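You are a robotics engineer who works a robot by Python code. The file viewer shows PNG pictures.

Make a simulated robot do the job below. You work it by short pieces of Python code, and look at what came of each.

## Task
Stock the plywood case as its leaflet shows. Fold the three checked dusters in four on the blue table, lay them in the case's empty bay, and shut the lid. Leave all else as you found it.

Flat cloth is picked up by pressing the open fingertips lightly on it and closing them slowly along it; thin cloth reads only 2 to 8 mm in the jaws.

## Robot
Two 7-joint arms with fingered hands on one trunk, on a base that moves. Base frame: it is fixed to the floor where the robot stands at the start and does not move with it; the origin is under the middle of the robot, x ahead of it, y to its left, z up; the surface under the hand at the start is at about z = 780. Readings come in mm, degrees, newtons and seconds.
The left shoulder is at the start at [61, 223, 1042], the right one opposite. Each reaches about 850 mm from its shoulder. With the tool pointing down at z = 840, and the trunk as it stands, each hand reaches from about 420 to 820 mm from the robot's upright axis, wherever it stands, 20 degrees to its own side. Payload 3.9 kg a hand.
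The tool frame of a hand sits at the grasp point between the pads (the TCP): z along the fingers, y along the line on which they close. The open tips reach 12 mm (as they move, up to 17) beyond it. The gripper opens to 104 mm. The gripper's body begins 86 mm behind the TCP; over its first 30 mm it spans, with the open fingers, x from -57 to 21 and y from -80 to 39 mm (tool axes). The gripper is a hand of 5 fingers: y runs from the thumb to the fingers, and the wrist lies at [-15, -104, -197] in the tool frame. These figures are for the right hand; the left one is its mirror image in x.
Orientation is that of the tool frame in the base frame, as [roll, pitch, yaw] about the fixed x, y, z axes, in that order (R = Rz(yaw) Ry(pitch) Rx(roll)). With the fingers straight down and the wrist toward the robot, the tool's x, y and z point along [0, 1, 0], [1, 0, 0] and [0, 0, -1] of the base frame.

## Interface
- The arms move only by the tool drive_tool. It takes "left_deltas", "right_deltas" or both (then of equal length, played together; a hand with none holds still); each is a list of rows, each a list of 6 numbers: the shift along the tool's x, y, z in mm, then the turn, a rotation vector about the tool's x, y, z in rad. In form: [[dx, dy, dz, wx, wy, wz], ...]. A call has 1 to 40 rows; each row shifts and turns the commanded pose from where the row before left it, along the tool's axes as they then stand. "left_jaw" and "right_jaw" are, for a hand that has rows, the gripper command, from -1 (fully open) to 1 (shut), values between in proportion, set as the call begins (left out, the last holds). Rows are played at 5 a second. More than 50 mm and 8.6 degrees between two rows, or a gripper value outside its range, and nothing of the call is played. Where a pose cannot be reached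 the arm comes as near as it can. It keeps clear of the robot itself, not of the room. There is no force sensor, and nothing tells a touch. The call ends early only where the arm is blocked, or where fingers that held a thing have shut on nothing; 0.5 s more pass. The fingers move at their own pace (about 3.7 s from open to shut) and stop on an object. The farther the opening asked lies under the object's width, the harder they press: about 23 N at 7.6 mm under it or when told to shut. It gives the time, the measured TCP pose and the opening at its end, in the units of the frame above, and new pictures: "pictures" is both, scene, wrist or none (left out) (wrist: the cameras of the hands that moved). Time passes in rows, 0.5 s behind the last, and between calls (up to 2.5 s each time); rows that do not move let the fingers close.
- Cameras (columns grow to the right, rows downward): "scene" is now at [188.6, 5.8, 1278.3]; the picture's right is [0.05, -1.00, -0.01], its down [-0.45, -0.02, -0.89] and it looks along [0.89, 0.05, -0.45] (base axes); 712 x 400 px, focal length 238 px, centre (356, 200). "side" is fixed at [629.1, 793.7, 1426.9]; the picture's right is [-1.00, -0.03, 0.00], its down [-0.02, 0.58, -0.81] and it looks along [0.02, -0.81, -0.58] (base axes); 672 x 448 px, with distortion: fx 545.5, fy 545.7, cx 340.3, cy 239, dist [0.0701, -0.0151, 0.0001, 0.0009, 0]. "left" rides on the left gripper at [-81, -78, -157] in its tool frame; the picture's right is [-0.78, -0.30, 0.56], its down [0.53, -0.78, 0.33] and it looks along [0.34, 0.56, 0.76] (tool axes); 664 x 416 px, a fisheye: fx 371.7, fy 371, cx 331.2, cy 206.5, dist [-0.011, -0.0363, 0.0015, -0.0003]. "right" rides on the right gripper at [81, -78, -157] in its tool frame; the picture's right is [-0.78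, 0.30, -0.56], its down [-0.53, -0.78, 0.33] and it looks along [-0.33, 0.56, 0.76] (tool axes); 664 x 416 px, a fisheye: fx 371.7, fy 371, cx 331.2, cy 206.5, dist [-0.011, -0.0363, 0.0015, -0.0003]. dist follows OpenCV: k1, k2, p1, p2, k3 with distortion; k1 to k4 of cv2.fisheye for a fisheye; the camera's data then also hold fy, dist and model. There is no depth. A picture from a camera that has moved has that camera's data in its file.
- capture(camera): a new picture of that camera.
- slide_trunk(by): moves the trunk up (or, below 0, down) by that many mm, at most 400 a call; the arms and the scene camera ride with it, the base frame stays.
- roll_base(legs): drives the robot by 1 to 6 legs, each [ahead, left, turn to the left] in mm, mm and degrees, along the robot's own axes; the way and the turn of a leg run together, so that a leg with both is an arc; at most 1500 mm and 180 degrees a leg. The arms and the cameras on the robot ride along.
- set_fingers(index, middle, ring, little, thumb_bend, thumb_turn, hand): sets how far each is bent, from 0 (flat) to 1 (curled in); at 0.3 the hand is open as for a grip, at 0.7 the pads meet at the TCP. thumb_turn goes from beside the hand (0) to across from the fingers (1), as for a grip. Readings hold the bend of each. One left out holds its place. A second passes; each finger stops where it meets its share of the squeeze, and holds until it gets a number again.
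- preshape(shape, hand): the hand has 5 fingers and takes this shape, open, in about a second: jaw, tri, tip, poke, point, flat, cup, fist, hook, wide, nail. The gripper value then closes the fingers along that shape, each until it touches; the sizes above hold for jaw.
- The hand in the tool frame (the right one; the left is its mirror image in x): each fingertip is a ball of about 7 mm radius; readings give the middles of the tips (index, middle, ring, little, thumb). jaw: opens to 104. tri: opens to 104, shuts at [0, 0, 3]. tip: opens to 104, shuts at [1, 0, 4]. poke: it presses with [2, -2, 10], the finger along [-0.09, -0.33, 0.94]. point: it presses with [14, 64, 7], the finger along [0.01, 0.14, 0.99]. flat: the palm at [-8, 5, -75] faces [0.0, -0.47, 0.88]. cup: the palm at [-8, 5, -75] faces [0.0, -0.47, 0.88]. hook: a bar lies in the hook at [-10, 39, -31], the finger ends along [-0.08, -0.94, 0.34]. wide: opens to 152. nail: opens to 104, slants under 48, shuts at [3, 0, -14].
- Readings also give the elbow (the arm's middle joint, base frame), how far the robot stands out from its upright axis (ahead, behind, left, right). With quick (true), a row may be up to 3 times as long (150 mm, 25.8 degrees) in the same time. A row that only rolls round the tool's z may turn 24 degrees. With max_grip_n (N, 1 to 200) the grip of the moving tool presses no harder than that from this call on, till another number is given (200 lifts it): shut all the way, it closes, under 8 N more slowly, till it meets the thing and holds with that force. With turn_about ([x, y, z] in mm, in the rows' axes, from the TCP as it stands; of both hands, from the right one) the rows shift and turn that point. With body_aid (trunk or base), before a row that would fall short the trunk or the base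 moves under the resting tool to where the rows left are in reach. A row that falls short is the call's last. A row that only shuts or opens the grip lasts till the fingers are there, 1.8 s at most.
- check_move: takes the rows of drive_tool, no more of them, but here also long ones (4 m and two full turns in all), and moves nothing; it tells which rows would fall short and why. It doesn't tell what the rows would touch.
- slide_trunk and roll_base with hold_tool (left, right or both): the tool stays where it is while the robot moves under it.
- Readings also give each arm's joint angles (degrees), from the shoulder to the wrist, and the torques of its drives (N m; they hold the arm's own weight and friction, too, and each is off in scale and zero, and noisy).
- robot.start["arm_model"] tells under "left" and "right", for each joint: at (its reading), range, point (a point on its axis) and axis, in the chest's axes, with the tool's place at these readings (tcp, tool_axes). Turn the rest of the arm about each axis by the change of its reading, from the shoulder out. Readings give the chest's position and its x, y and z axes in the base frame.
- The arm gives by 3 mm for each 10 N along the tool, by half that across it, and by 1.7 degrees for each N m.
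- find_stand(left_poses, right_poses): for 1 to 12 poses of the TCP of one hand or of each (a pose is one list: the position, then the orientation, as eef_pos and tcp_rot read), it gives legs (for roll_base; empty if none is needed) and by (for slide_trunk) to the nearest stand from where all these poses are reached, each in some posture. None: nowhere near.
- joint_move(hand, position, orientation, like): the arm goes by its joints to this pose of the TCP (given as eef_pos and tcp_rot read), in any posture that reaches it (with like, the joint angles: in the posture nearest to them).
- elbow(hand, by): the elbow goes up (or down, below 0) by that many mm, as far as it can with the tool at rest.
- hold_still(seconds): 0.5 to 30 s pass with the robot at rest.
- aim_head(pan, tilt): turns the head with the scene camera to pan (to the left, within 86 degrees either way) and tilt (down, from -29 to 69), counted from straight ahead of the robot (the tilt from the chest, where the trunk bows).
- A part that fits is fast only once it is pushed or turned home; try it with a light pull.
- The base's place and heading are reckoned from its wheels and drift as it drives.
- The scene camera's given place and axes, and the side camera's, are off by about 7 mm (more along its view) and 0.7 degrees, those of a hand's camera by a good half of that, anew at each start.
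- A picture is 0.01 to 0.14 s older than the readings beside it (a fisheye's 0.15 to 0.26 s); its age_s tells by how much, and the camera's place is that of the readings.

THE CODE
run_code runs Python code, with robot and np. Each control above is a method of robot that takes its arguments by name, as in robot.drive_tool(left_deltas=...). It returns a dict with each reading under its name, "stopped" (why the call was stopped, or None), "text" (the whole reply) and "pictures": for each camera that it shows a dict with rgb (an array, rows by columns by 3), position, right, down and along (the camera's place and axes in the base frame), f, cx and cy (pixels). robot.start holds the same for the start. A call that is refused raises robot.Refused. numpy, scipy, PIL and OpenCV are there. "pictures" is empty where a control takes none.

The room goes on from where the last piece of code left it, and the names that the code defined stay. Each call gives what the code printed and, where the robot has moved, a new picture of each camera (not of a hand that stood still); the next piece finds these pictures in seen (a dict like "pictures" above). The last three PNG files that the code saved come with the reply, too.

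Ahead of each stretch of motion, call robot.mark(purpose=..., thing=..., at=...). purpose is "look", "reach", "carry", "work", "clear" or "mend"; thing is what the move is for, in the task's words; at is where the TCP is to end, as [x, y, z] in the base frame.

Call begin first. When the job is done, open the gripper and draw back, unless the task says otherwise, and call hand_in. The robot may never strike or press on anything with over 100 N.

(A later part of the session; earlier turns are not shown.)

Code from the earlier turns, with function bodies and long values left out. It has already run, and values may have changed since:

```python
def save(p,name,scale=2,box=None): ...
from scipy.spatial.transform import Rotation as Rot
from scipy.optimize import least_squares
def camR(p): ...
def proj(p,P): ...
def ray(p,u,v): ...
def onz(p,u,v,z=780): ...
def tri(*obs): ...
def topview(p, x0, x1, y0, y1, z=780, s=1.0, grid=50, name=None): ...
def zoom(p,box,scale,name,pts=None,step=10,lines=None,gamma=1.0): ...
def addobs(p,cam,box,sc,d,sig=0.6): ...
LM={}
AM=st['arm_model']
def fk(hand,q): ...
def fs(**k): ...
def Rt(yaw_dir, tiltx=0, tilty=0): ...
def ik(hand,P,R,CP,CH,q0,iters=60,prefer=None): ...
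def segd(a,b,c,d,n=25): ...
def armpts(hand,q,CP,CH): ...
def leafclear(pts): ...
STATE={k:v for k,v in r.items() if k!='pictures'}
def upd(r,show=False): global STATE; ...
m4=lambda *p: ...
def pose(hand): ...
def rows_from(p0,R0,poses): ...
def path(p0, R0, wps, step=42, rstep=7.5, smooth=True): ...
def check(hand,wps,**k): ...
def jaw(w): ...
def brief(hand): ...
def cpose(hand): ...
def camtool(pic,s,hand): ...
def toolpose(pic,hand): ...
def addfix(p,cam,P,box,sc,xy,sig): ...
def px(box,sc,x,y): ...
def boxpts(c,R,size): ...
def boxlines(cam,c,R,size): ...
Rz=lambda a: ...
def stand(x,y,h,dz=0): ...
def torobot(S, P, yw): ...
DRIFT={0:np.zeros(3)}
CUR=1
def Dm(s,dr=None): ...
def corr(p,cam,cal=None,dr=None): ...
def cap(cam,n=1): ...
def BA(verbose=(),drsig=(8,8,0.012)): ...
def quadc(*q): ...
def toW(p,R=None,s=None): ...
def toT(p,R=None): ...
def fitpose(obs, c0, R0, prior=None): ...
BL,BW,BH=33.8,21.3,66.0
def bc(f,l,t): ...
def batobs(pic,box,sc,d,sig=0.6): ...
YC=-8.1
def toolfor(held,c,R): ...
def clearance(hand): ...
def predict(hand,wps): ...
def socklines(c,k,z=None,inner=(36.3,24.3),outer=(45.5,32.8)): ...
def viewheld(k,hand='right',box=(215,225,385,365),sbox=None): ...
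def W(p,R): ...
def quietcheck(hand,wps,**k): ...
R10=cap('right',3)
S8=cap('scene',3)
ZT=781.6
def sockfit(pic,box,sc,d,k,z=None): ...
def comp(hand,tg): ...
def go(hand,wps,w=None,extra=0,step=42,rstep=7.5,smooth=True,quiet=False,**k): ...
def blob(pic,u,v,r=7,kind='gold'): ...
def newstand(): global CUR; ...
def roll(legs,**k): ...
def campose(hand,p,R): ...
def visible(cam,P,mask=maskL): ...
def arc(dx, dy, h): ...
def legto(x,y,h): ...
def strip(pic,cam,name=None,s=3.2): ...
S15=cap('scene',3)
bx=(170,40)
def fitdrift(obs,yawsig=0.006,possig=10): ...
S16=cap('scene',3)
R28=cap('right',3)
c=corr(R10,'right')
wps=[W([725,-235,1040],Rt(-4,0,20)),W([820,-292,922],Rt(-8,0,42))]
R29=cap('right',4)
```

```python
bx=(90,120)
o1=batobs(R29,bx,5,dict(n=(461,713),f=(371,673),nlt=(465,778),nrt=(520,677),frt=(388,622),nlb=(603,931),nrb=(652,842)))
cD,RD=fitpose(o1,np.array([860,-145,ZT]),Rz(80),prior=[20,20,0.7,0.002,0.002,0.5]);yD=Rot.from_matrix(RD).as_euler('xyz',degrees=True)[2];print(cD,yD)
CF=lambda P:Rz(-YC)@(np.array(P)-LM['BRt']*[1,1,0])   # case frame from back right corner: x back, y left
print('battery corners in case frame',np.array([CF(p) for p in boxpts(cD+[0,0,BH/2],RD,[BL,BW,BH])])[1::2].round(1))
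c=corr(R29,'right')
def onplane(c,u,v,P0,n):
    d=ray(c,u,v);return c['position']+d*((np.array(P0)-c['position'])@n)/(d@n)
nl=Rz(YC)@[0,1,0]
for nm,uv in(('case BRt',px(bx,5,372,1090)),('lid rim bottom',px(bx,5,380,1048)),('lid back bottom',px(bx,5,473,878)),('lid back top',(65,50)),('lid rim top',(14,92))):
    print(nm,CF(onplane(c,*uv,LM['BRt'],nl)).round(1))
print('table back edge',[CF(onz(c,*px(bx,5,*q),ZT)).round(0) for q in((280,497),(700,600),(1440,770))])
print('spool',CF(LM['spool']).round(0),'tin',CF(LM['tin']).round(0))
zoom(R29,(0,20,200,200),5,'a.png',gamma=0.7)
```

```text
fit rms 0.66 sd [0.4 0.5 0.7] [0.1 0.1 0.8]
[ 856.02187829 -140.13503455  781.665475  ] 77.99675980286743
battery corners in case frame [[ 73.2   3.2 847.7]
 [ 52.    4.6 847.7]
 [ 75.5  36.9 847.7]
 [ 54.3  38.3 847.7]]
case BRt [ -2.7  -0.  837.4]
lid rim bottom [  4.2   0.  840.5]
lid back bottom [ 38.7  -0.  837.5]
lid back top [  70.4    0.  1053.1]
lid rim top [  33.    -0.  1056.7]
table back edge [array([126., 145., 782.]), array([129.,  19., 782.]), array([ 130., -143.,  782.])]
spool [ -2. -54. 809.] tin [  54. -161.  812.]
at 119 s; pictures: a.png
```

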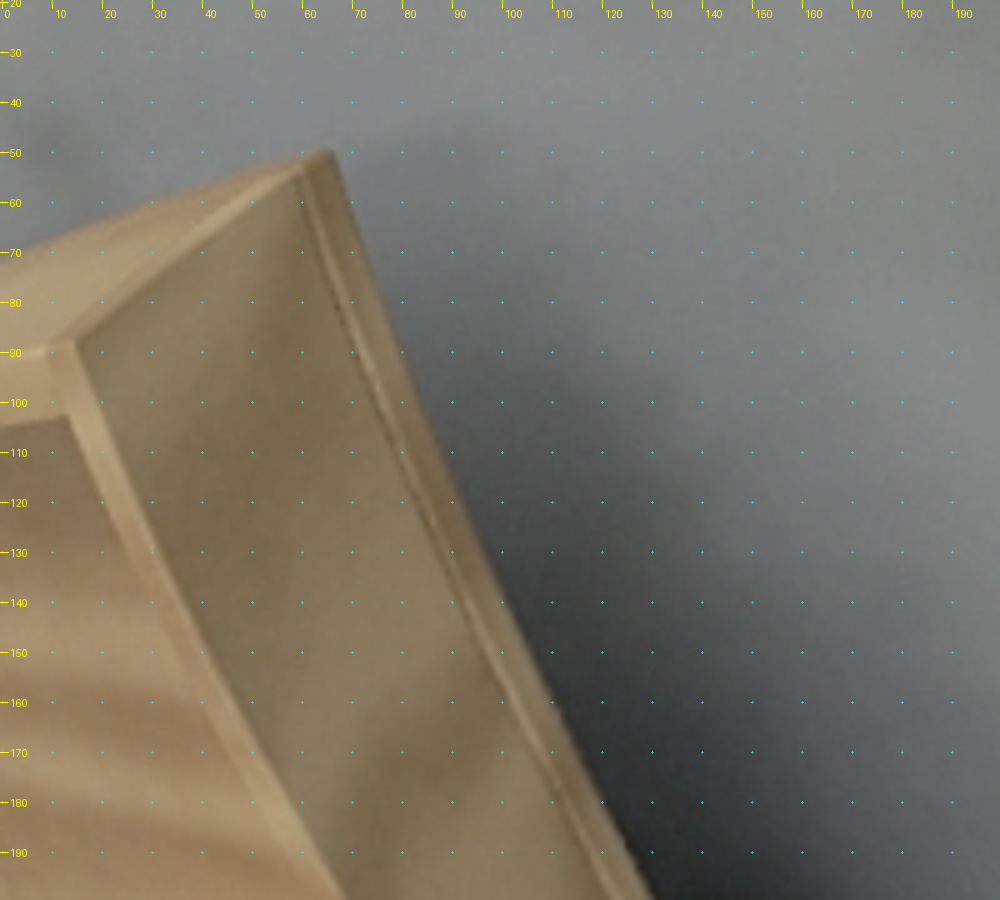

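```python
def handspheres(w,hand='right',shape='tri'):
    h=w/2;caps=[]
    for x in(9,-9): caps+=[((x,h+7,4),7.5,(x,h+18,-9),8.5),((x,h+18,-9),8.5,(x,h+27,-33),9),((x,h+27,-33),9,(x*1.1,28,-78),12)]
    caps+=[((-27,28,-78),11,(-27,22,-44),9),((-46,25,-82),11,(-42,15,-52),9),((-27,22,-44),9,(-25,-6,-58),8)]
    caps+=[((0,-h-7,3),7.5,(0,-h-17,-12),9.5),((0,-h-17,-12),9.5,(0,-h-22,-45),12),((0,-h-22,-45),12,(0,-38,-85),18)]
    for x in(3,-17,-38): caps.append(((x,18,-90),20,(x*0.6-6,-35,-125),24))
    caps+=[((-15,-45,-128),34,(-15,-104,-197),48),((81,-78,-165),27,(81,-78,-165),27)]
    S=[]
    for a,ra,b,rb in caps:
        for t in np.linspace(0,1,5): S.append(list(np.array(a)*(1-t)+np.array(b)*t)+[ra*(1-t)+rb*t])
    S=np.array(S)
    if hand=='left': S[:,0]*=-1
    return S
def boxd(P,c,R,half):
    q=np.abs((P-c)@R)-half;return np.linalg.norm(np.maximum(q,0),axis=1)+np.minimum(q.max(1),0)
def cbox(x0,x1,y0,y1,z0,z1,pitch=0,piv=None):
    c=np.array([(x0+x1)/2,(y0+y1)/2,(z0+z1)/2]);R=np.eye(3)
    if pitch: R=Rot.from_euler('y',pitch,degrees=True).as_matrix();c=np.array(piv)+R@(c-np.array(piv))
    return (LM['BRt']*[1,1,0]+Rz(YC)@c,Rz(YC)@R,np.array([x1-x0,y1-y0,z1-z0])/2)
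lp=(8,(4,0,841))
ENV={'table':cbox(-520,130,-310,960,740,ZT),'wall':cbox(132,200,-900,1200,0,2000),'front':cbox(-222,-213,0,429,ZT,836),'back':cbox(-9,0,0,429,ZT,836),'right':cbox(-222,0,0,9,ZT,836),'left':cbox(-222,0,420,429,ZT,836),'div':cbox(-222,0,211,217,ZT,833),'floor':cbox(-222,0,0,429,ZT,793),
 'lidR':cbox(4,40,0,9,841,1060,*lp),'lidL':cbox(4,40,420,429,841,1060,*lp),'lidP':cbox(31,40,0,429,841,1060,*lp),'lidB':cbox(4,40,0,429,841,850,*lp),'lidT':cbox(4,40,0,429,1051,1060,*lp),
 'spool':(np.array([780.5,-204.5,795]),np.eye(3),np.array([19,19,14.])),'tin':(np.array([821,-319,797]),np.eye(3),np.array([19,19,15.])),'fuse':(np.array([595,-223,798]),Rz(-35),np.array([12,25,17.])),'yellow':(np.array([680,-320,805]),np.eye(3),np.array([105,62,28.]))}
for i in(1,2,3): ENV['b%d'%i]=(np.array([*LM['S%d'%i][:2],827]),Rz(YC),np.array([17,11,34.]))
u=LM['lfL']-LM['lfR'];u/=np.linalg.norm(u);n=np.array([u[1],-u[0],0]);sl=np.array([*(n[:2]*np.sin(np.radians(28.5))),np.cos(np.radians(28.5))])
ENV['leaf']=((LM['lfL']+LM['lfR'])/2-sl*150,np.array([np.cross(u,sl),u,sl]).T,np.array([2,211,150.]))
def handclear(P,R,w,hand='right',k=3,skip=()):
    S=handspheres(w,hand);C=np.array(P)+S[:,:3]@R.T
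    d={n:round(float((boxd(C,*b)-S[:,3]).min()),1) for n,b in ENV.items() if n not in skip};return sorted(d.items(),key=lambda a:a[1])[:k]
def multi(hand,P,R,n=14):
    cp=np.array(STATE['chest position']);ch=np.array(STATE['chest axes']).T;lim=np.array(AM[hand]['range']);out=[];rng=np.random.default_rng(1)
    for i in range(n):
        q0=STATE[hand+'_joint angles'] if i==0 else rng.uniform(lim[:,0]*0.7,lim[:,1]*0.7)
        q,ok=ik(hand,*toT(P,R),cp,ch,q0,80)
        if ok: out.append((round(np.minimum(q-lim[:,0],lim[:,1]-q).min()),q.round().astype(int).tolist()))
    return sorted(out,reverse=True)[:3]
gD=cD+RD@[-6,0,26]
for ty in(45,50,55):
    Rg=Rt(yD-90,0,ty);Pg=gD-Rg@[0,-1,3.5]
    print(ty,handclear(Pg,Rg,36),quietcheck('right',[W(Pg+RD@[-55,0,25],Rg),W(Pg,Rg)]));print('   ',multi('right',Pg,Rg))
```

```text
45 [('lidR', -1.4), ('lidB', -1.4), ('lidP', -0.5)] every row is in reach
    [(55, [48, 47, -69, 57, 108, -13, 18]), (55, [45, 46, -61, 57, 100, -16, 21]), (55, [42, 44, -54, 57, 94, -19, 22])]
50 [('lidR', 1.3), ('lidB', 1.3), ('lidP', 2.0)] every row is in reach
    [(50, [40, 43, -52, 54, 114, -19, 4]), (49, [41, 44, -53, 54, 115, -18, 4]), (34, [32, 11, 27, 54, 48, -54, -5])]
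55 [('yellow', 3.2), ('lidR', 4.1), ('lidB', 4.1)] right hand would fall short: row 3, 4 (row 3: joint 7 at its end (1 is at the shoulder); short by 19.0 mm and 2.0 degrees; another posture of the arm reaches the last pos
    [(48, [35, 39, -38, 50, 116, -24, -6]), (35, [39, 42, -48, 50, 129, -21, -11]), (34, [66, 45, -113, 50, 52, 21, 107])]
at 119 s; pictures: scene, side
```

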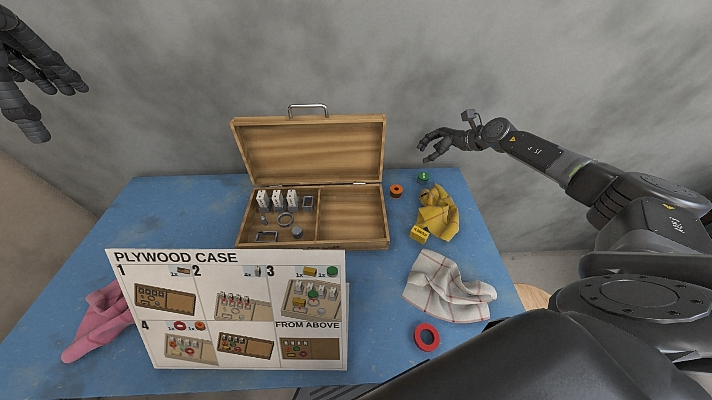

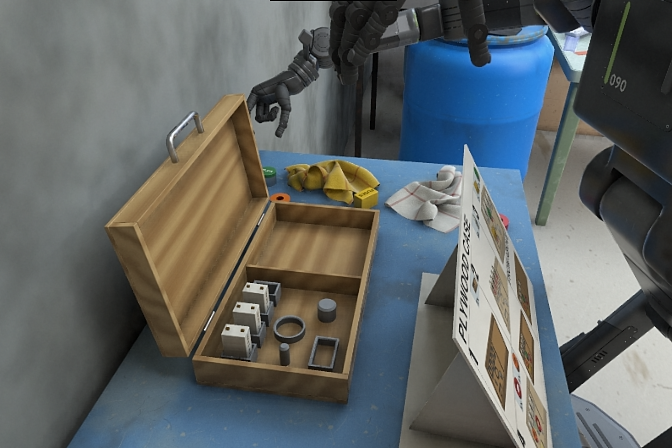

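```python
gD=cD+RD@[-6.5,0,23];Rg=Rt(yD-90,0,50);Pg=gD-Rg@[0,-1,3.5]
for s in(0,10,20,35): print(s,handclear(Pg+RD@[-s,0,s*0.25],Rg,35,k=4))
pre=Pg+RD@[-30,0,7]
robot.mark(purpose="reach", thing="fourth battery", at=[float(v) for v in Pg])
wps=[W(Pg+RD@[-70,5,45],Rg)+(30,),W(pre,Rg)+(18,)]
print(quietcheck('right',wps+[W(Pg,Rg)]))
go('right',wps,w=35,extra=3)
R30=cap('right',4);pw,Rw=toW(*toolpose(R30,'right'));print(pw-pre,STATE['right_fingertips'])
zoom(R30,(200,180,400,400),5.5,'a.png',gamma=0.6,pts=proj(corr(R30,'right'),boxpts(cD+[0,0,BH/2],RD,[BL,BW,BH])))
```

```text
0 [('lidR', 4.0), ('lidB', 4.0), ('lidP', 4.4), ('table', 8.4)]
10 [('lidR', 9.0), ('lidB', 9.0), ('lidP', 9.1), ('table', 10.9)]
20 [('spool', 12.4), ('table', 13.4), ('lidR', 14.0), ('lidP', 14.0)]
35 [('spool', 9.7), ('yellow', 15.5), ('table', 17.1), ('wall', 18.2)]
every row is in reach
right t 120.8 W [ 844.8 -179.   814.4] [-179.5, -50.1, 74.8] w 36.8 rows 10 err [-4.  -0.1  0.5] [-0.1  0.1  0.5] q [  30   40  -27   57  -86   29 -172]
[-3.63907798 -0.26154011  0.94611217] [[8.4, 25.1, 3.9], [-8.9, 24.6, 3.5], [-24.6, -7.1, -56.2], [-36.4, -7.6, -62.0], [0.4, -24.7, 3.6]]
at 121 s; pictures: scene, right, side, a.png
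```

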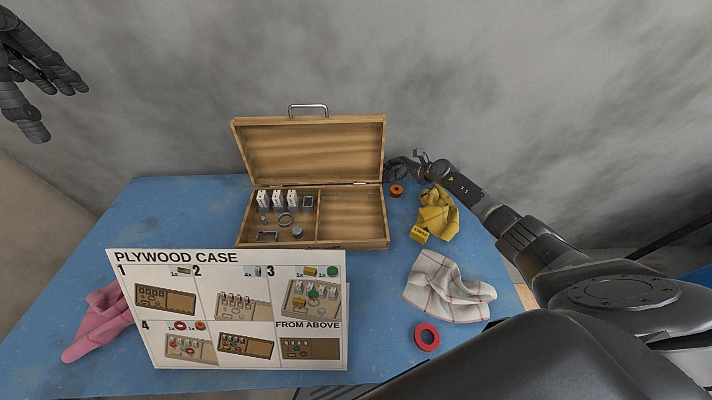

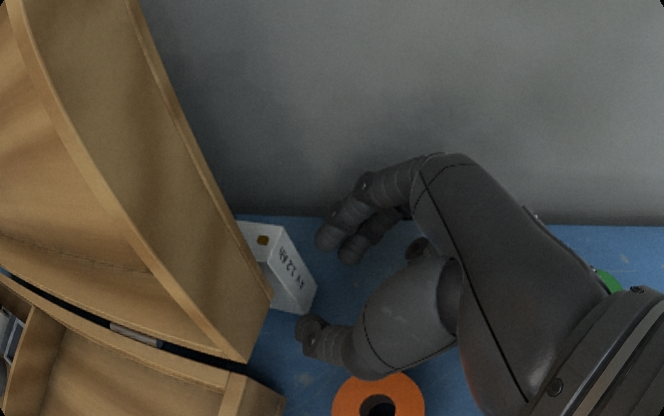

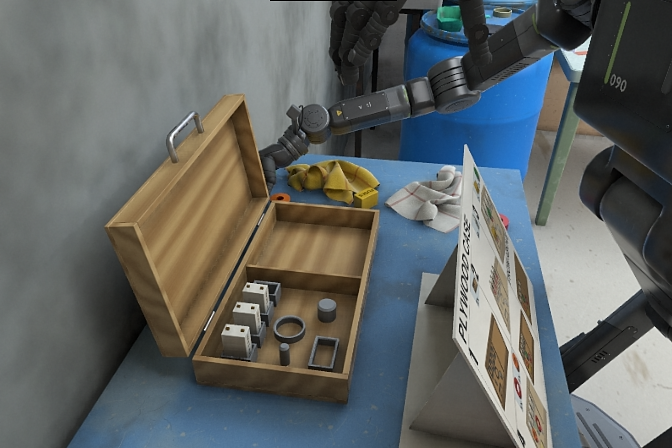

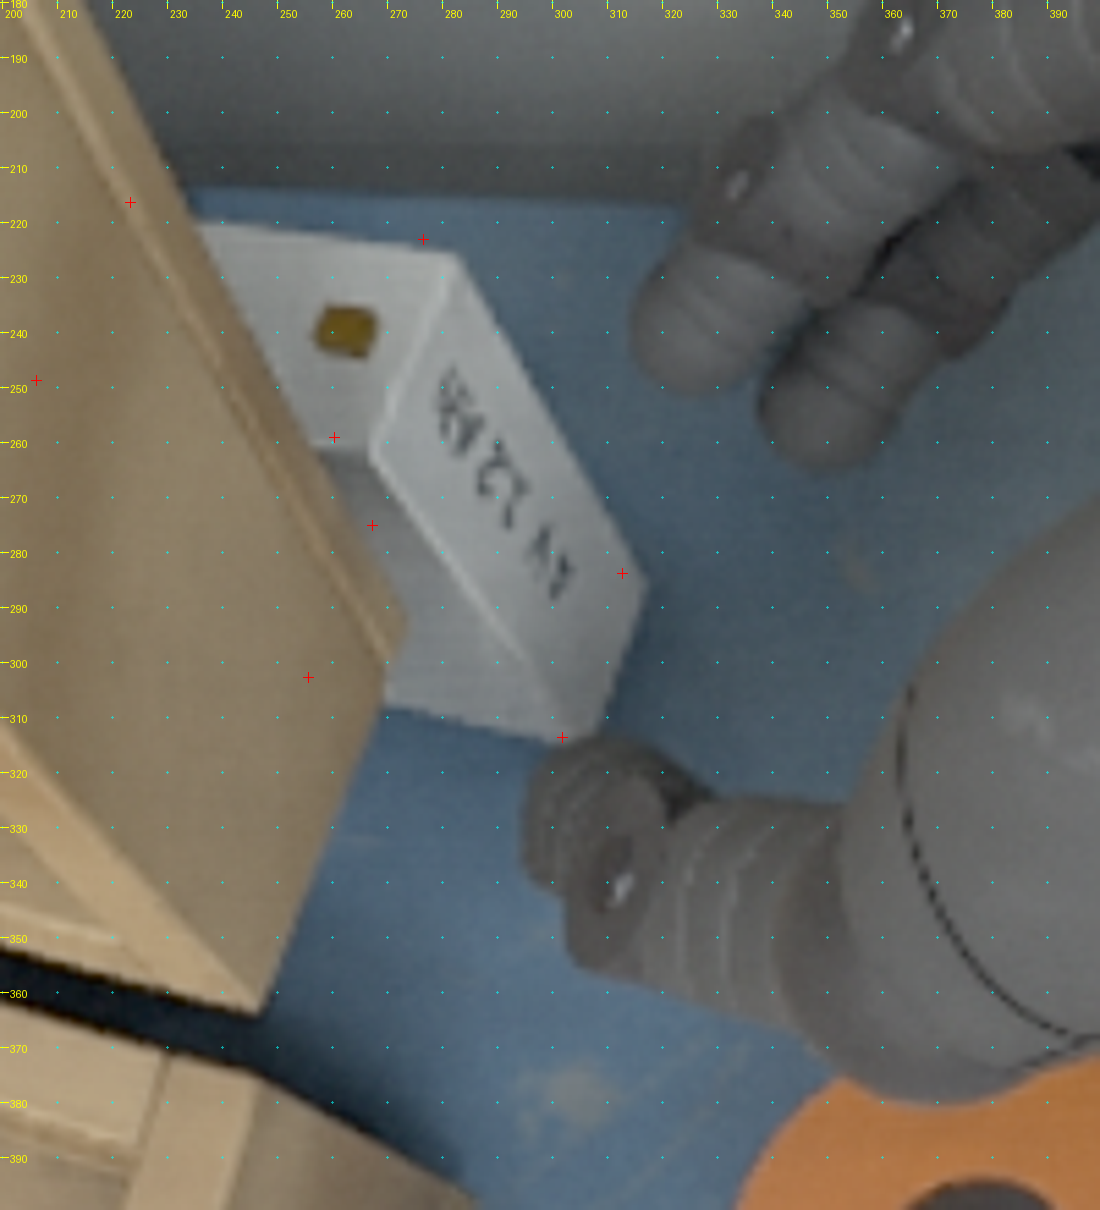

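```python
o1=batobs(R30,(200,180),5.5,dict(n=(346,331),nlt=(371,453),nrt=(456,252),nlb=(588,745),nrb=(648,587)))
cD,RD2=fitpose(o1,cD,RD,prior=[20,20,0.7,0.002,0.002,0.02]);print(cD,Rot.from_matrix(RD2).as_euler('xyz',degrees=True))
gD=cD+RD@[-5.5,0,23];Pg=gD-Rg@[0,-0.5,3.5]
t1=comp('right',W(Pg,Rg));p0,_=cpose('right')
lat=RD[:,1]*((t1[0]-p0)@RD[:,1])
print(quietcheck('right',[t1]))
go('right',[(p0+lat+(t1[0]-p0-lat)*0.25,t1[1],6),(t1[0],t1[1],7)],smooth=False,extra=2)
R31=cap('right',3);pw,Rw=toW(*toolpose(R31,'right'));print(pw-Pg)
zoom(R31,(230,180,400,400),5,'a.png',gamma=0.6,pts=proj(corr(R31,'right'),boxpts(cD+[0,0,BH/2],RD,[BL,BW,BH])))
```

```text
fit rms 0.73 sd [0.5 0.3 0.6] [0.1 0.1 0.7]
[ 854.71862771 -143.36043751  781.4584198 ] [ 1.25273273e-03 -1.58784201e-02  7.80519286e+01]
every row is in reach
right t 122.7 W [ 853.6 -152.6  807.6] [179.8, -50.0, 75.8] w 36.8 rows 7 err [-4.  -1.2  1.4] [-0.2  0.1  0.4] q [  31   35  -24   54  -91   30 -172]
[ 0.21477725 -1.1125154   1.15911712]
at 123 s; pictures: scene, right, side, a.png
```

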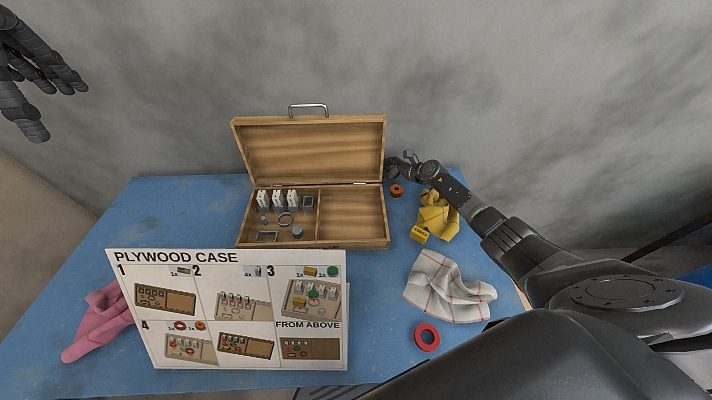

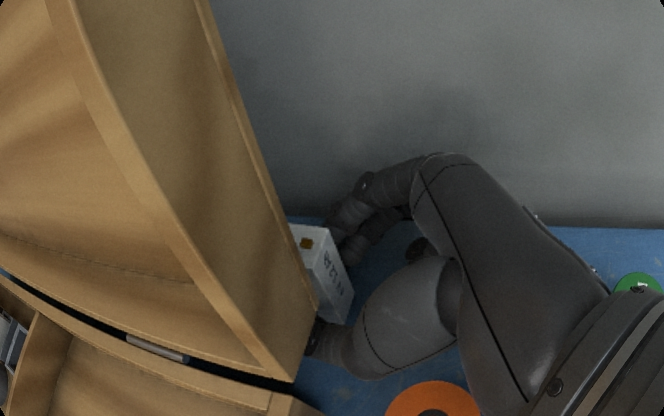

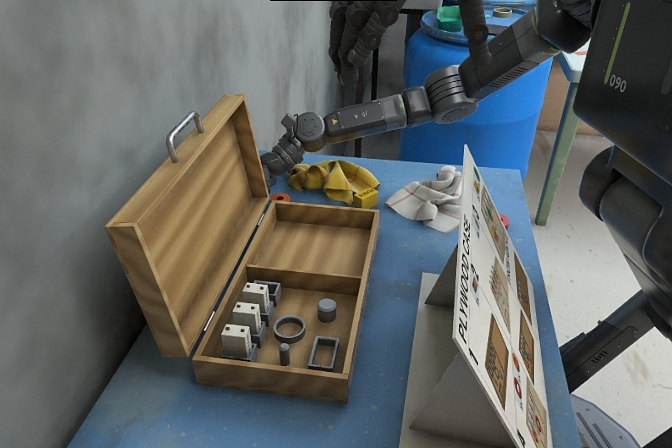

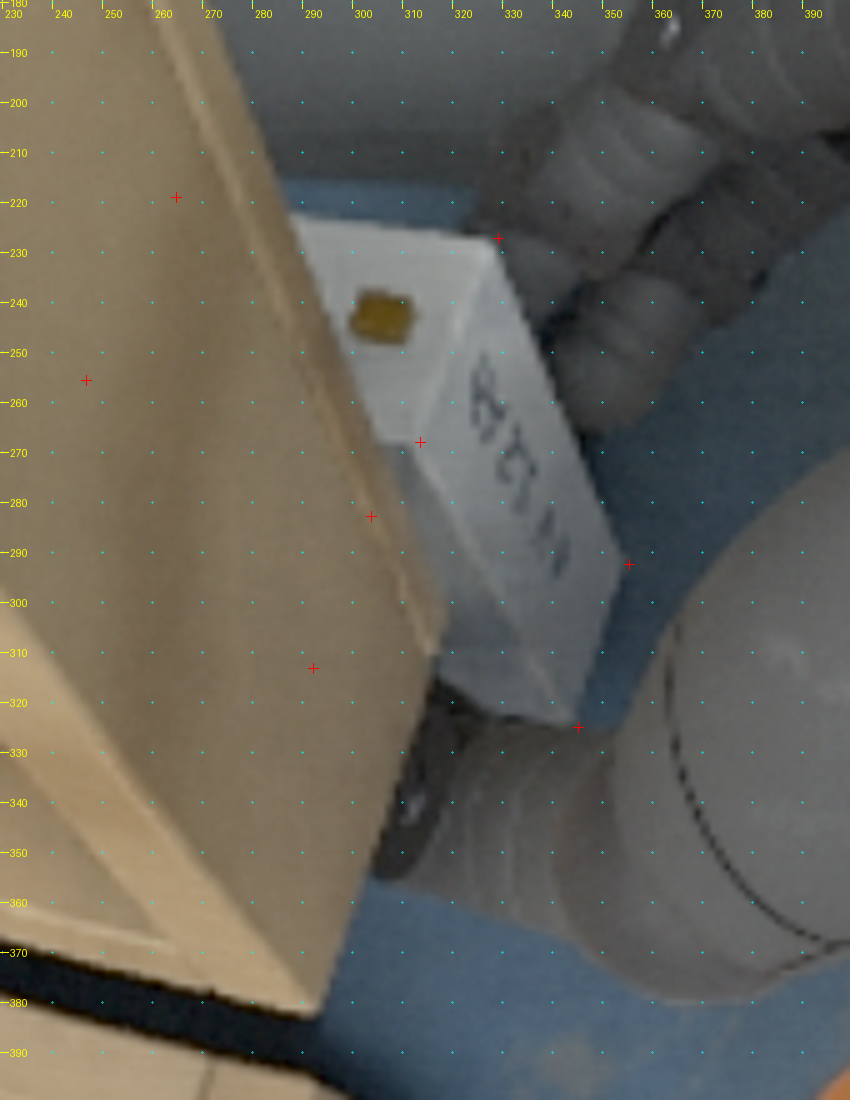

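```python
p0,R0_=cpose('right')
go('right',[(p0+RD@[2,0,-1],R0_)],w=0,extra=4)
R32=cap('right',2);pw,Rw=toW(*toolpose(R32,'right'));HELD=(Rw.T@(cD-pw),Rw.T@RD)
robot.mark(purpose="carry", thing="fourth battery", at=[700,-30,820])
p0,R0_=cpose('right')
go('right',[(p0+RD@[-8,0,3],R0_,6),(p0+RD@[-48,-2,16],R0_,14),(p0+RD@[-68,4,60],R0_,22)],extra=2)
print(STATE['right_fingertips'])
R33=cap('right',3);pw,Rw=toW(*toolpose(R33,'right'))
zoom(R33,(230,180,400,400),5,'a.png',gamma=0.7,pts=proj(corr(R33,'right'),boxpts(pw+Rw@HELD[0]+Rw@HELD[1]@[0,0,BH/2],Rw@HELD[1],[BL,BW,BH])))
for P,hd in(([705,-10,793],40),([705,-10,793],20),([720,-20,793],10),([715,0,793],55),([720,-30,793],-8)):
    Rs=Rz(hd)@HELD[1].T;Ps=np.array(P)-Rs@HELD[0]
    print(P,hd,handclear(Ps,Rs,36),quietcheck('right',[W([740,-170,930],Rz(65)@HELD[1].T),W(Ps+[0,0,70],Rs),W(Ps,Rs),W(Ps+Rz(hd)@[-40,0,60],Rs),W(np.array(P)+[0,0,100],Rt(hd)),W(np.array(P)+[0,0,57],Rt(hd))]))
```

```text
right t 124.2 W [ 853.6 -150.7  806. ] [179.8, -50.0, 75.8] w 18.4 rows 5 err [-4.3 -1.3  0.8] [-0.2  0.1  0.4] q [  31   35  -24   54  -91   30 -172]
!! ['clock: 125.5', 'right hand out of reach, approached as far as the arm can: row 3 (row 3: joint 7 at its end (1 is at the shoulder); short by 5.0 mm and 0.0 degrees)', "right joints allow a turn about the tool's z of: [0.0, 0.0]", 'trunk travel left (down, up): [-337.0, 54.0]', 'robot x, y, heading: [177.0, 25.8, 10.2]', 'stands out: [650.0, 340.0, 510.0, 520.0]', 'chest position: [153.5, 23.4, 1222.7]', 'chest axes: [[0.9843, 0.176, -0.0135], [-0.176, 0.9844, 0.0006], [0.0134, 0.0018, 0.9999]]', 'head pan, tilt: [-22.0, 50.0]']
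right t 125.5 W [ 850.1 -173.2  813.9] [180.0, -49.9, 75.3] w 17.4 rows 9 err [  9.3  42.  -51.3] [-0.4  0.   0.7] q [  30   38  -23   56  -90   31 -172]
[[8.8, 13.8, 4.0], [-8.7, 14.2, 3.1], [-24.7, -5.3, -65.2], [-37.0, -4.8, -70.0], [-0.4, -17.8, 3.4]]
[705, -10, 793] 40 [('floor', 8.1), ('front', 13.5), ('right', 13.6)] right hand would fall short: row 6, 7, 8, 23, 24, 25 (row 6: joint 5 at its end (1 is at the shoulder); short by 33.0 mm and 5.0 degrees; another posture of the arm reach
[705, -10, 793] 20 [('front', 4.6), ('floor', 8.1), ('table', 19.5)] right hand would fall short: row 6, 7, 8, 9, 10, 25, 26, 27 (row 6: joint 5 at its end (1 is at the shoulder); short by 20.0 mm and 6.0 degrees; another posture of the ar
[720, -20, 793] 10 [('floor', 8.1), ('front', 8.8), ('table', 19.5)] right hand would fall short: row 6, 7, 8, 9, 10, 11, 12, 26, 27, 28 (row 6: joint 5 at its end (1 is at the shoulder); short by 16.0 mm and 6.0 degrees; another posture o
[715, 0, 793] 55 [('floor', 8.1), ('right', 14.1), ('table', 19.5)] right hand would fall short: row 6, 7, 8, 9, 23, 24, 25 (row 6: joint 5 at its end (1 is at the shoulder); short by 7.0 mm and 0.0 degrees; another posture of the arm rea
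[720, -30, 793] -8 [('front', 6.6), ('floor', 8.1), ('table', 19.5)] right hand would fall short: row 6, 7, 8, 9, 10, 11, 12, 13, 14, 29, 30, 31 (row 6: joint 5 at its end (1 is at the shoulder); short by 8.0 mm and 4.0 degrees; another po
at 125 s; pictures: scene, right, side, a.png
```

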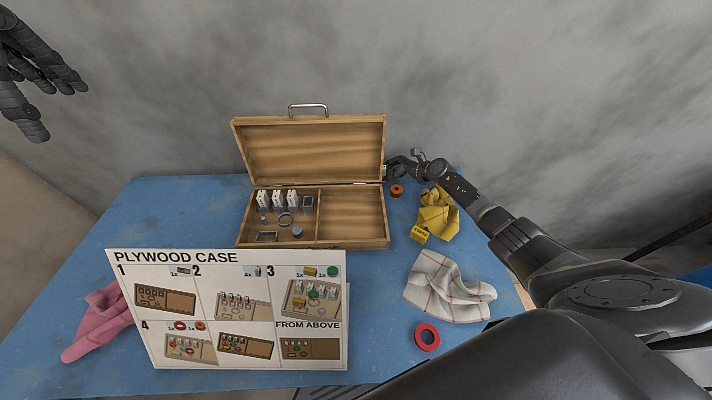

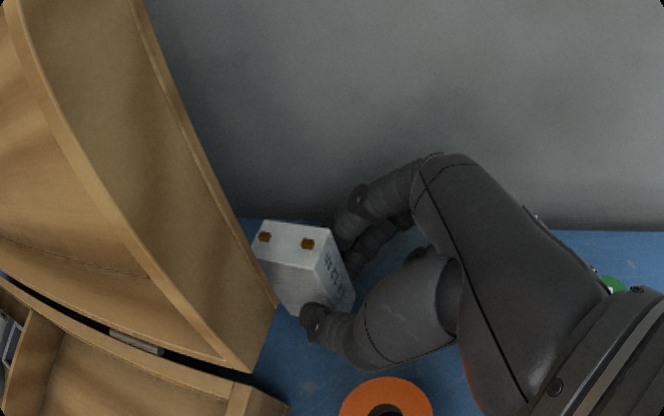

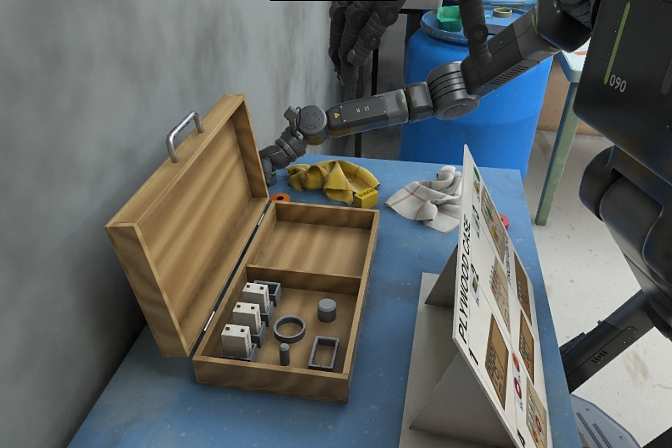

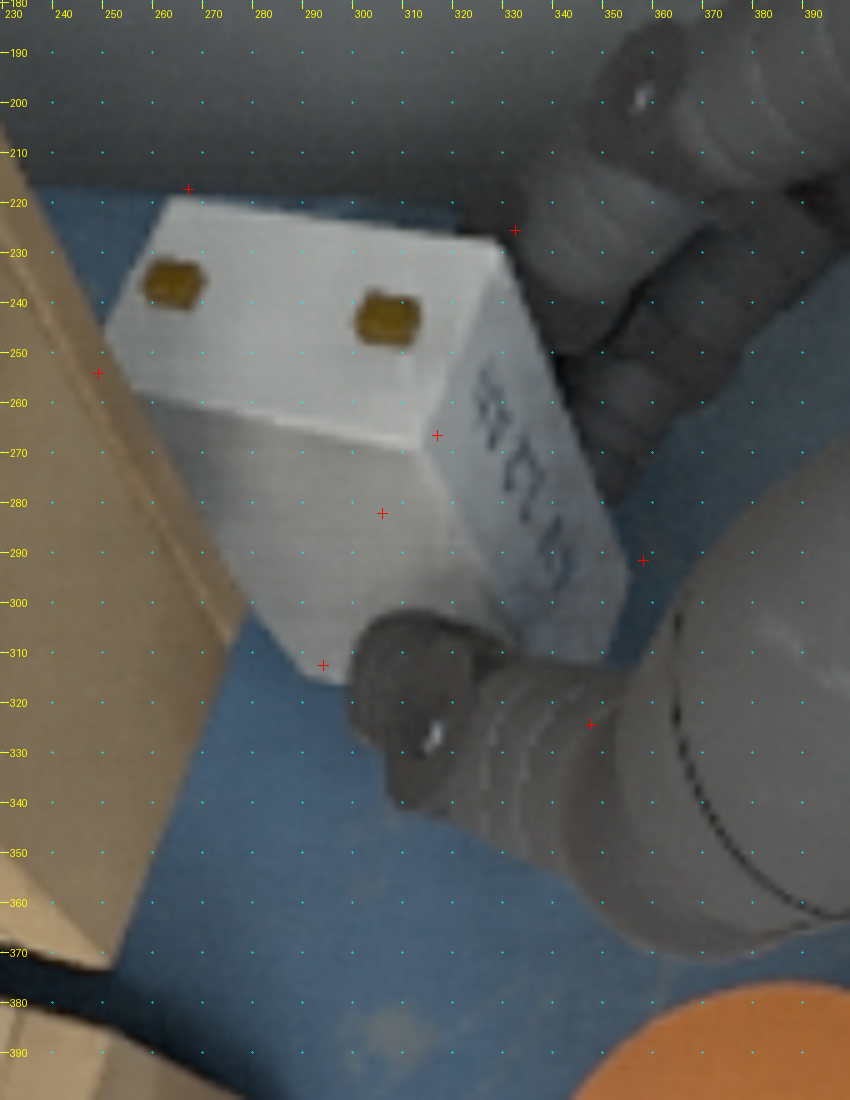

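```python
pw,Rw=toW(*toolpose(R33,'right'))
o1=batobs(R33,(230,180),5,dict(f=(173,283),n=(388,319),frt=(170,196),nrt=(502,239),nlt=(418,450),flb=(303,678),nrb=(630,570)))
cb,Rb=fitpose(o1,pw+Rw@HELD[0],Rw@HELD[1],prior=[2,2,2,.05,.05,.05]);HELD=(Rw.T@(cb-pw),Rw.T@Rb);print(cb,Rot.from_matrix(Rb).as_euler('xyz',degrees=True))
def batclear(c,R,skip=()):
    V=c+np.array([[i*BL/2,j*BW/2,k*BH] for i in(-1,0,1) for j in(-1,1) for k in(0,.25,.5,.75,1)])@R.T
    return sorted([(round(float(boxd(V,*b).min()),1),n) for n,b in ENV.items() if n not in skip])[0]
def pathclear(wps,w,held=True,skip=()):
    hs=[];bs=[]
    for p,R in path(*cpose('right'),wps,step=15,rstep=4):
        p,R=toW(p,R);h=handclear(p,R,w,k=1,skip=skip)[0];hs.append((h[1],h[0]))
        if held: bs.append(batclear(p+R@HELD[0],R@HELD[1],skip=('table','floor')+tuple(skip)))
    return min(hs),(min(bs) if held else None)
def TB(P,hd,tilt=0): return toolfor(HELD,P,Rz(hd)@Rot.from_euler('y',tilt,degrees=True).as_matrix())
for a in((70,0,60,0,45),(72,5,62,10,50),(68,0,55,0,40),(70,8,65,15,55),(70,-3,50,-10,30),(70,0,45,0,30)):
    wps=[TB(cb+[-2,-22,14],a[0],a[1])+(10,),TB(cb+[-12,-45,75],a[2],a[3])+(22,),TB([745,-170,885],a[4],a[3]),TB([705,-20,860],a[4]),TB([705,-10,794],a[4])]
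    print(a,pathclear(wps,21),quietcheck('right',wps))
```

```text
fit rms 0.95 sd [0.5 0.4 0.8] [0.3 0.2 0.4]
[ 848.7626293  -164.78239188  791.69440874] [ 0.39591196 -0.21883975 77.12202883]
(70, 0, 60, 0, 45) ((6.9, 'floor'), (8.6, 'lidP')) right hand would fall short: row 8, 9, 10, 11, 12, 13, 14 (row 8: joint 5 at its end (1 is at the shoulder); short by 8.0 mm and 1.0 degrees; another posture of the arm r
(72, 5, 62, 10, 50) ((4.3, 'right'), (8.8, 'lidP')) right hand would fall short: row 9, 10, 11, 12, 13, 14 (row 9: joint 5 at its end (1 is at the shoulder); short by 24.0 mm and 2.0 degrees; another posture of the arm rea
(68, 0, 55, 0, 40) ((6.9, 'floor'), (8.9, 'lidP')) right hand would fall short: row 8, 9, 10, 11, 12, 13, 14 (row 8: joint 5 at its end (1 is at the shoulder); short by 29.0 mm and 5.0 degrees; another posture of the arm 
(70, 8, 65, 15, 55) ((1.9, 'right'), (5.3, 'lidR')) right hand would fall short: row 10, 11, 12, 13, 14 (row 10: joint 5 at its end (1 is at the shoulder); short by 27.0 mm and 3.0 degrees; another posture of the arm reach
(70, -3, 50, -10, 30) ((6.9, 'floor'), (8.4, 'lidP')) right hand would fall short: row 8, 9, 10, 11, 12, 13 (row 8: joint 5 at its end (1 is at the shoulder); short by 33.0 mm and 6.0 degrees; another posture of the arm reac
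(70, 0, 45, 0, 30) ((6.9, 'floor'), (8.6, 'lidP')) right hand would fall short: row 7, 8, 9, 10, 11, 12, 13, 14 (row 7: joint 5 at its end (1 is at the shoulder); short by 31.0 mm and 6.0 degrees; another posture of the a
at 125 s; pictures: scene, side
```

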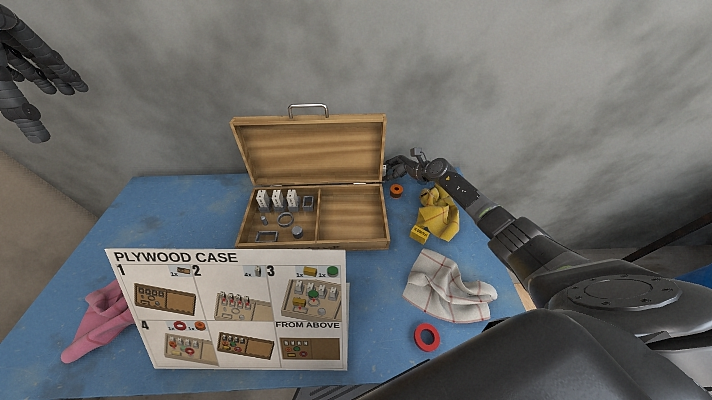

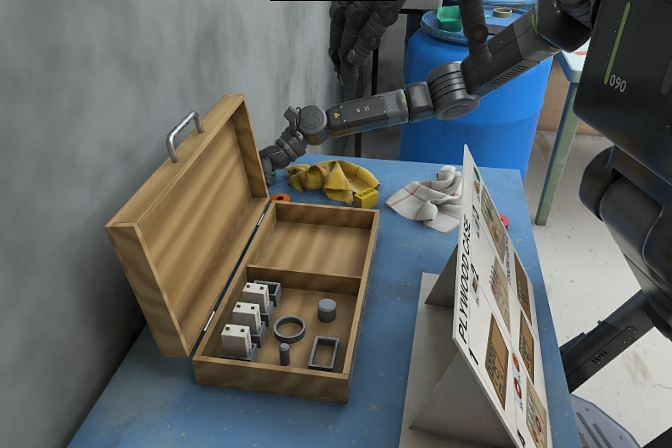

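```python
def best(hand,P,R,sign=1,n=6):
    cp=np.array(STATE['chest position']);ch=np.array(STATE['chest axes']).T;lim=np.array(AM[hand]['range']);out=[]
    for q0 in([30,38,-23,56,-120,31,-150],[60,50,-90,80,-140,50,-100],[90,60,-130,80,-140,30,-100],[20,20,10,70,-120,40,-150],[100,40,-140,80,-110,40,-100],[10,60,-30,90,-140,40,-120]):
        q,ok=ik(hand,*toT(P,R),cp,ch,q0,50)
        if ok and q[5]*sign>0: out.append((round(np.minimum(q-lim[:,0],lim[:,1]-q).min()),q.round().astype(int).tolist()))
    return max(out) if out else None
for P in([705,-10,793],[835,-250,ZT],[700,-190,ZT],[510,-110,ZT]):
    for hd in(75,60,45,30,15,0):
        Rs=Rz(hd)@HELD[1].T;Ps=np.array(P)-Rs@HELD[0]
        print(P,hd,handclear(Ps,Rs,36,k=1,skip=('floor','table')),best('right',Ps,Rs),'| top',best('right',np.array(P)+[0,0,57],Rt(hd)))
```

```text
[705, -10, 793] 75 [('right', -1.1)] (13, [2, 10, -1, 99, -151, 43, -140]) | top None
[705, -10, 793] 60 [('right', -0.2)] None | top None
[705, -10, 793] 45 [('right', 7.1)] None | top (26, [75, 47, -100, 96, -125, 37, -146])
[705, -10, 793] 30 [('front', 8.1)] (5, [83, 18, -141, 101, -159, 86, 30]) | top (25, [71, 46, -95, 100, -139, 48, -124])
[705, -10, 793] 15 [('front', 1.1)] (9, [73, 18, -124, 94, -155, 99, 24]) | top (21, [90, 38, -122, 102, -143, 50, -89])
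[705, -10, 793] 0 [('front', -4.8)] (7, [67, 14, -113, 84, -151, 108, 24]) | top (22, [87, 35, -118, 101, -142, 63, -78])
[835, -250, 781.6] 75 [('tin', -14.9)] None | top None
[835, -250, 781.6] 60 [('tin', -14.9)] (42, [22, 50, -33, 66, -111, 13, -130]) | top None
[835, -250, 781.6] 45 [('yellow', -19.2)] (8, [14, 18, 16, 75, -156, 34, -130]) | top None
[835, -250, 781.6] 30 [('yellow', -25.1)] None | top None
[835, -250, 781.6] 15 [('yellow', -32.1)] (2, [84, 39, -145, 79, -162, 59, 26]) | top (9, [72, 56, -96, 66, -102, 30, -163])
[835, -250, 781.6] 0 [('yellow', -25.9)] (8, [73, 39, -122, 74, -156, 74, 15]) | top (39, [70, 55, -91, 71, -124, 39, -133])
[700, -190, 781.6] 75 [('yellow', -28.7)] (44, [3, 62, -33, 92, -120, 5, -120]) | top None
[700, -190, 781.6] 60 [('yellow', -28.7)] (24, [-9, 19, 14, 100, -140, 37, -139]) | top None
[700, -190, 781.6] 45 [('yellow', -25.1)] (3, [-4, -6, 28, 106, -161, 43, -143]) | top None
[700, -190, 781.6] 30 [('yellow', -19.2)] None | top (25, [71, 70, -100, 101, -125, 30, -147])
[700, -190, 781.6] 15 [('fuse', 0.0)] None | top (23, [66, 69, -94, 105, -141, 41, -121])
[700, -190, 781.6] 0 [('fuse', -10.7)] (9, [75, 38, -130, 101, -155, 96, 33]) | top (16, [63, 66, -91, 107, -148, 54, -103])
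[510, -110, 781.6] 75 [('front', 17.3)] (17, [-39, 15, 11, 123, -129, 31, -155]) | top None
[510, -110, 781.6] 60 [('front', 26.0)] (11, [-41, 2, 10, 126, -153, 28, -139]) | top (14, [66, 76, -107, 130, -142, 30, -152])
[510, -110, 781.6] 45 [('front', 32.8)] None | top (10, [5, 70, -42, 134, -150, 48, -147])
[510, -110, 781.6] 30 [('front', 39.4)] None | top (6, [-17, 40, -10, 137, -158, 70, -161])
[510, -110, 781.6] 15 [('front', 46.7)] None | top None
[510, -110, 781.6] 0 [('leaf', 4.2)] None | top None
at 125 s; pictures: none, as the robot has not moved
```

```python
def setdown(P,hd,tilt=0): return TB(P,hd,tilt)
for P,hd,tl in(([718,-15,793.5],22,0),([722,-15,793.5],12,0),([718,-15,793.5],28,0),([725,-25,793.5],22,5),([725,-25,793.5],10,5)):
    sdn=setdown(P,hd,tl);Ps,Rs=toW(*sdn)
    wps=[TB(cb+[-2,-22,14],71,2)+(10,),W([835,-225,885],Rt(-22,0,35))+(25,),W([745,-185,950],Rt(-38,0,12)),W([705,-50,920],Rt(hd-90,0,25)),W(Ps+[0,0,50],Rs),sdn+(20,)]
    back=[W(Ps+Rz(hd)@[-25,0,35],Rs),W(Ps+Rz(hd)@[-30,0,85],Rt(hd-80,0,25)),W(np.array(P)+[0,0,110],Rt(hd)),W(np.array(P)+[0,0,57],Rt(hd))]
    print(P,hd,tl,pathclear(wps,21,skip=('floor',)),quietcheck('right',wps),'|',quietcheck('right',wps+back)[:60])
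```

```text
[718, -15, 793.5] 22 0 ((11.0, 'front'), (8.7, 'lidP')) every row is in reach | every row is in reach
[722, -15, 793.5] 12 0 ((9.6, 'front'), (8.7, 'lidP')) every row is in reach | every row is in reach
[718, -15, 793.5] 28 0 ((13.2, 'front'), (8.7, 'lidP')) every row is in reach | every row is in reach
[725, -25, 793.5] 22 5 ((17.2, 'lidR'), (8.7, 'lidP')) every row is in reach | every row is in reach
[725, -25, 793.5] 10 5 ((17.1, 'lidR'), (8.7, 'lidP')) every row is in reach | every row is in reach
at 125 s; pictures: scene, side
```

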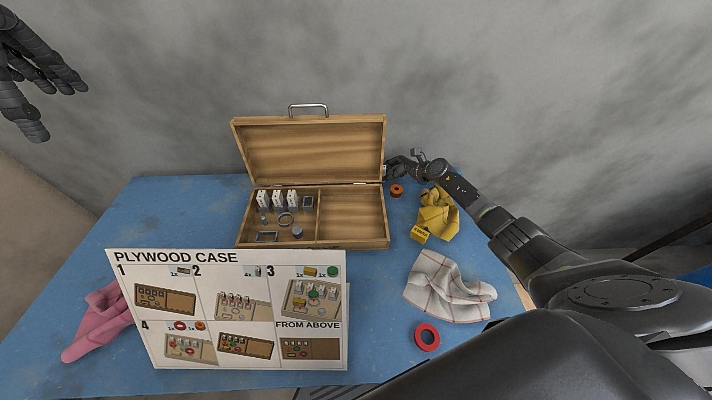

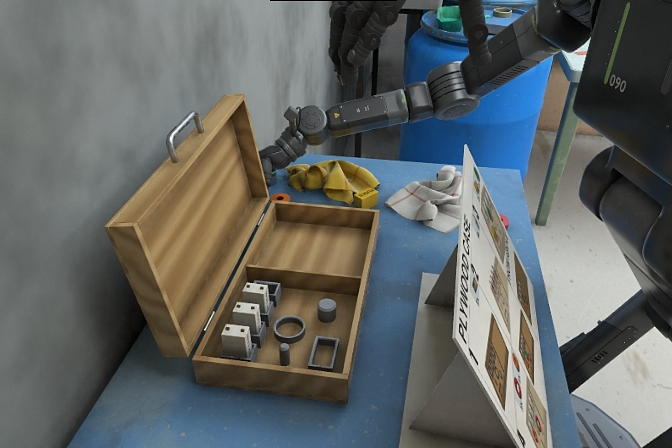

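```python
PD=np.array([720,-25,793.5]);hd=22
sdn=setdown(PD,hd,2);Ps,Rs=toW(*sdn)
cp=np.array(STATE['chest position']);ch=np.array(STATE['chest axes']).T
q=best('right',Ps,Rs)[1];pts=np.array([toW(x) for x in armpts('right',q,cp,ch)]);print(q,pts[[3,5]].round(0),leafclear(pts))
wps=[TB(cb+[-2,-22,14],71,2)+(10,),W([835,-225,885],Rt(-22,0,35))+(25,),W([745,-185,950],Rt(-38,0,12)),W([705,-55,920],Rt(hd-90,0,25)),W(Ps+[0,0,45],Rs)]
print(pathclear(wps+[sdn],21,skip=('floor',)),quietcheck('right',wps+[sdn]))
go('right',wps,extra=2);print(clearance('right'),STATE['right_elbow'])
R34=cap('right',3);SD18=cap('side',3);pw,Rw=toW(*toolpose(R34,'right'))
V=boxpts(pw+Rw@HELD[0]+Rw@HELD[1]@[0,0,BH/2],Rw@HELD[1],[BL,BW,BH]);print(pw+Rw@HELD[0])
zoom(R34,(230,180,400,400),4,'a.png',gamma=0.7,pts=proj(corr(R34,'right'),V))
zoom(SD18,(250,130,470,310),5,'b.png',gamma=0.7,pts=proj(corr(SD18,'side'),V))
```

```text
[78, 22, -130, 97, -157, 90, 22] [[ 550. -216. 1142.]
 [ 528.    6.  937.]] 117.06106375763814
((17.1, 'front'), (8.7, 'lidP')) every row is in reach
right t 129.5 W [714.1 -30.4 861.6] [179.6, -47.5, 20.5] w 17.4 rows 19 err [-0.6  0.4  0.2] [ 0.2 -0.1  0. ] q [  73   31 -114  104 -164   97    8]
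96 [527.0, -289.0, 1126.0]
[720.01185877 -24.91981032 839.29023812]
at 130 s; pictures: scene, right, side, a.png, b.png
```

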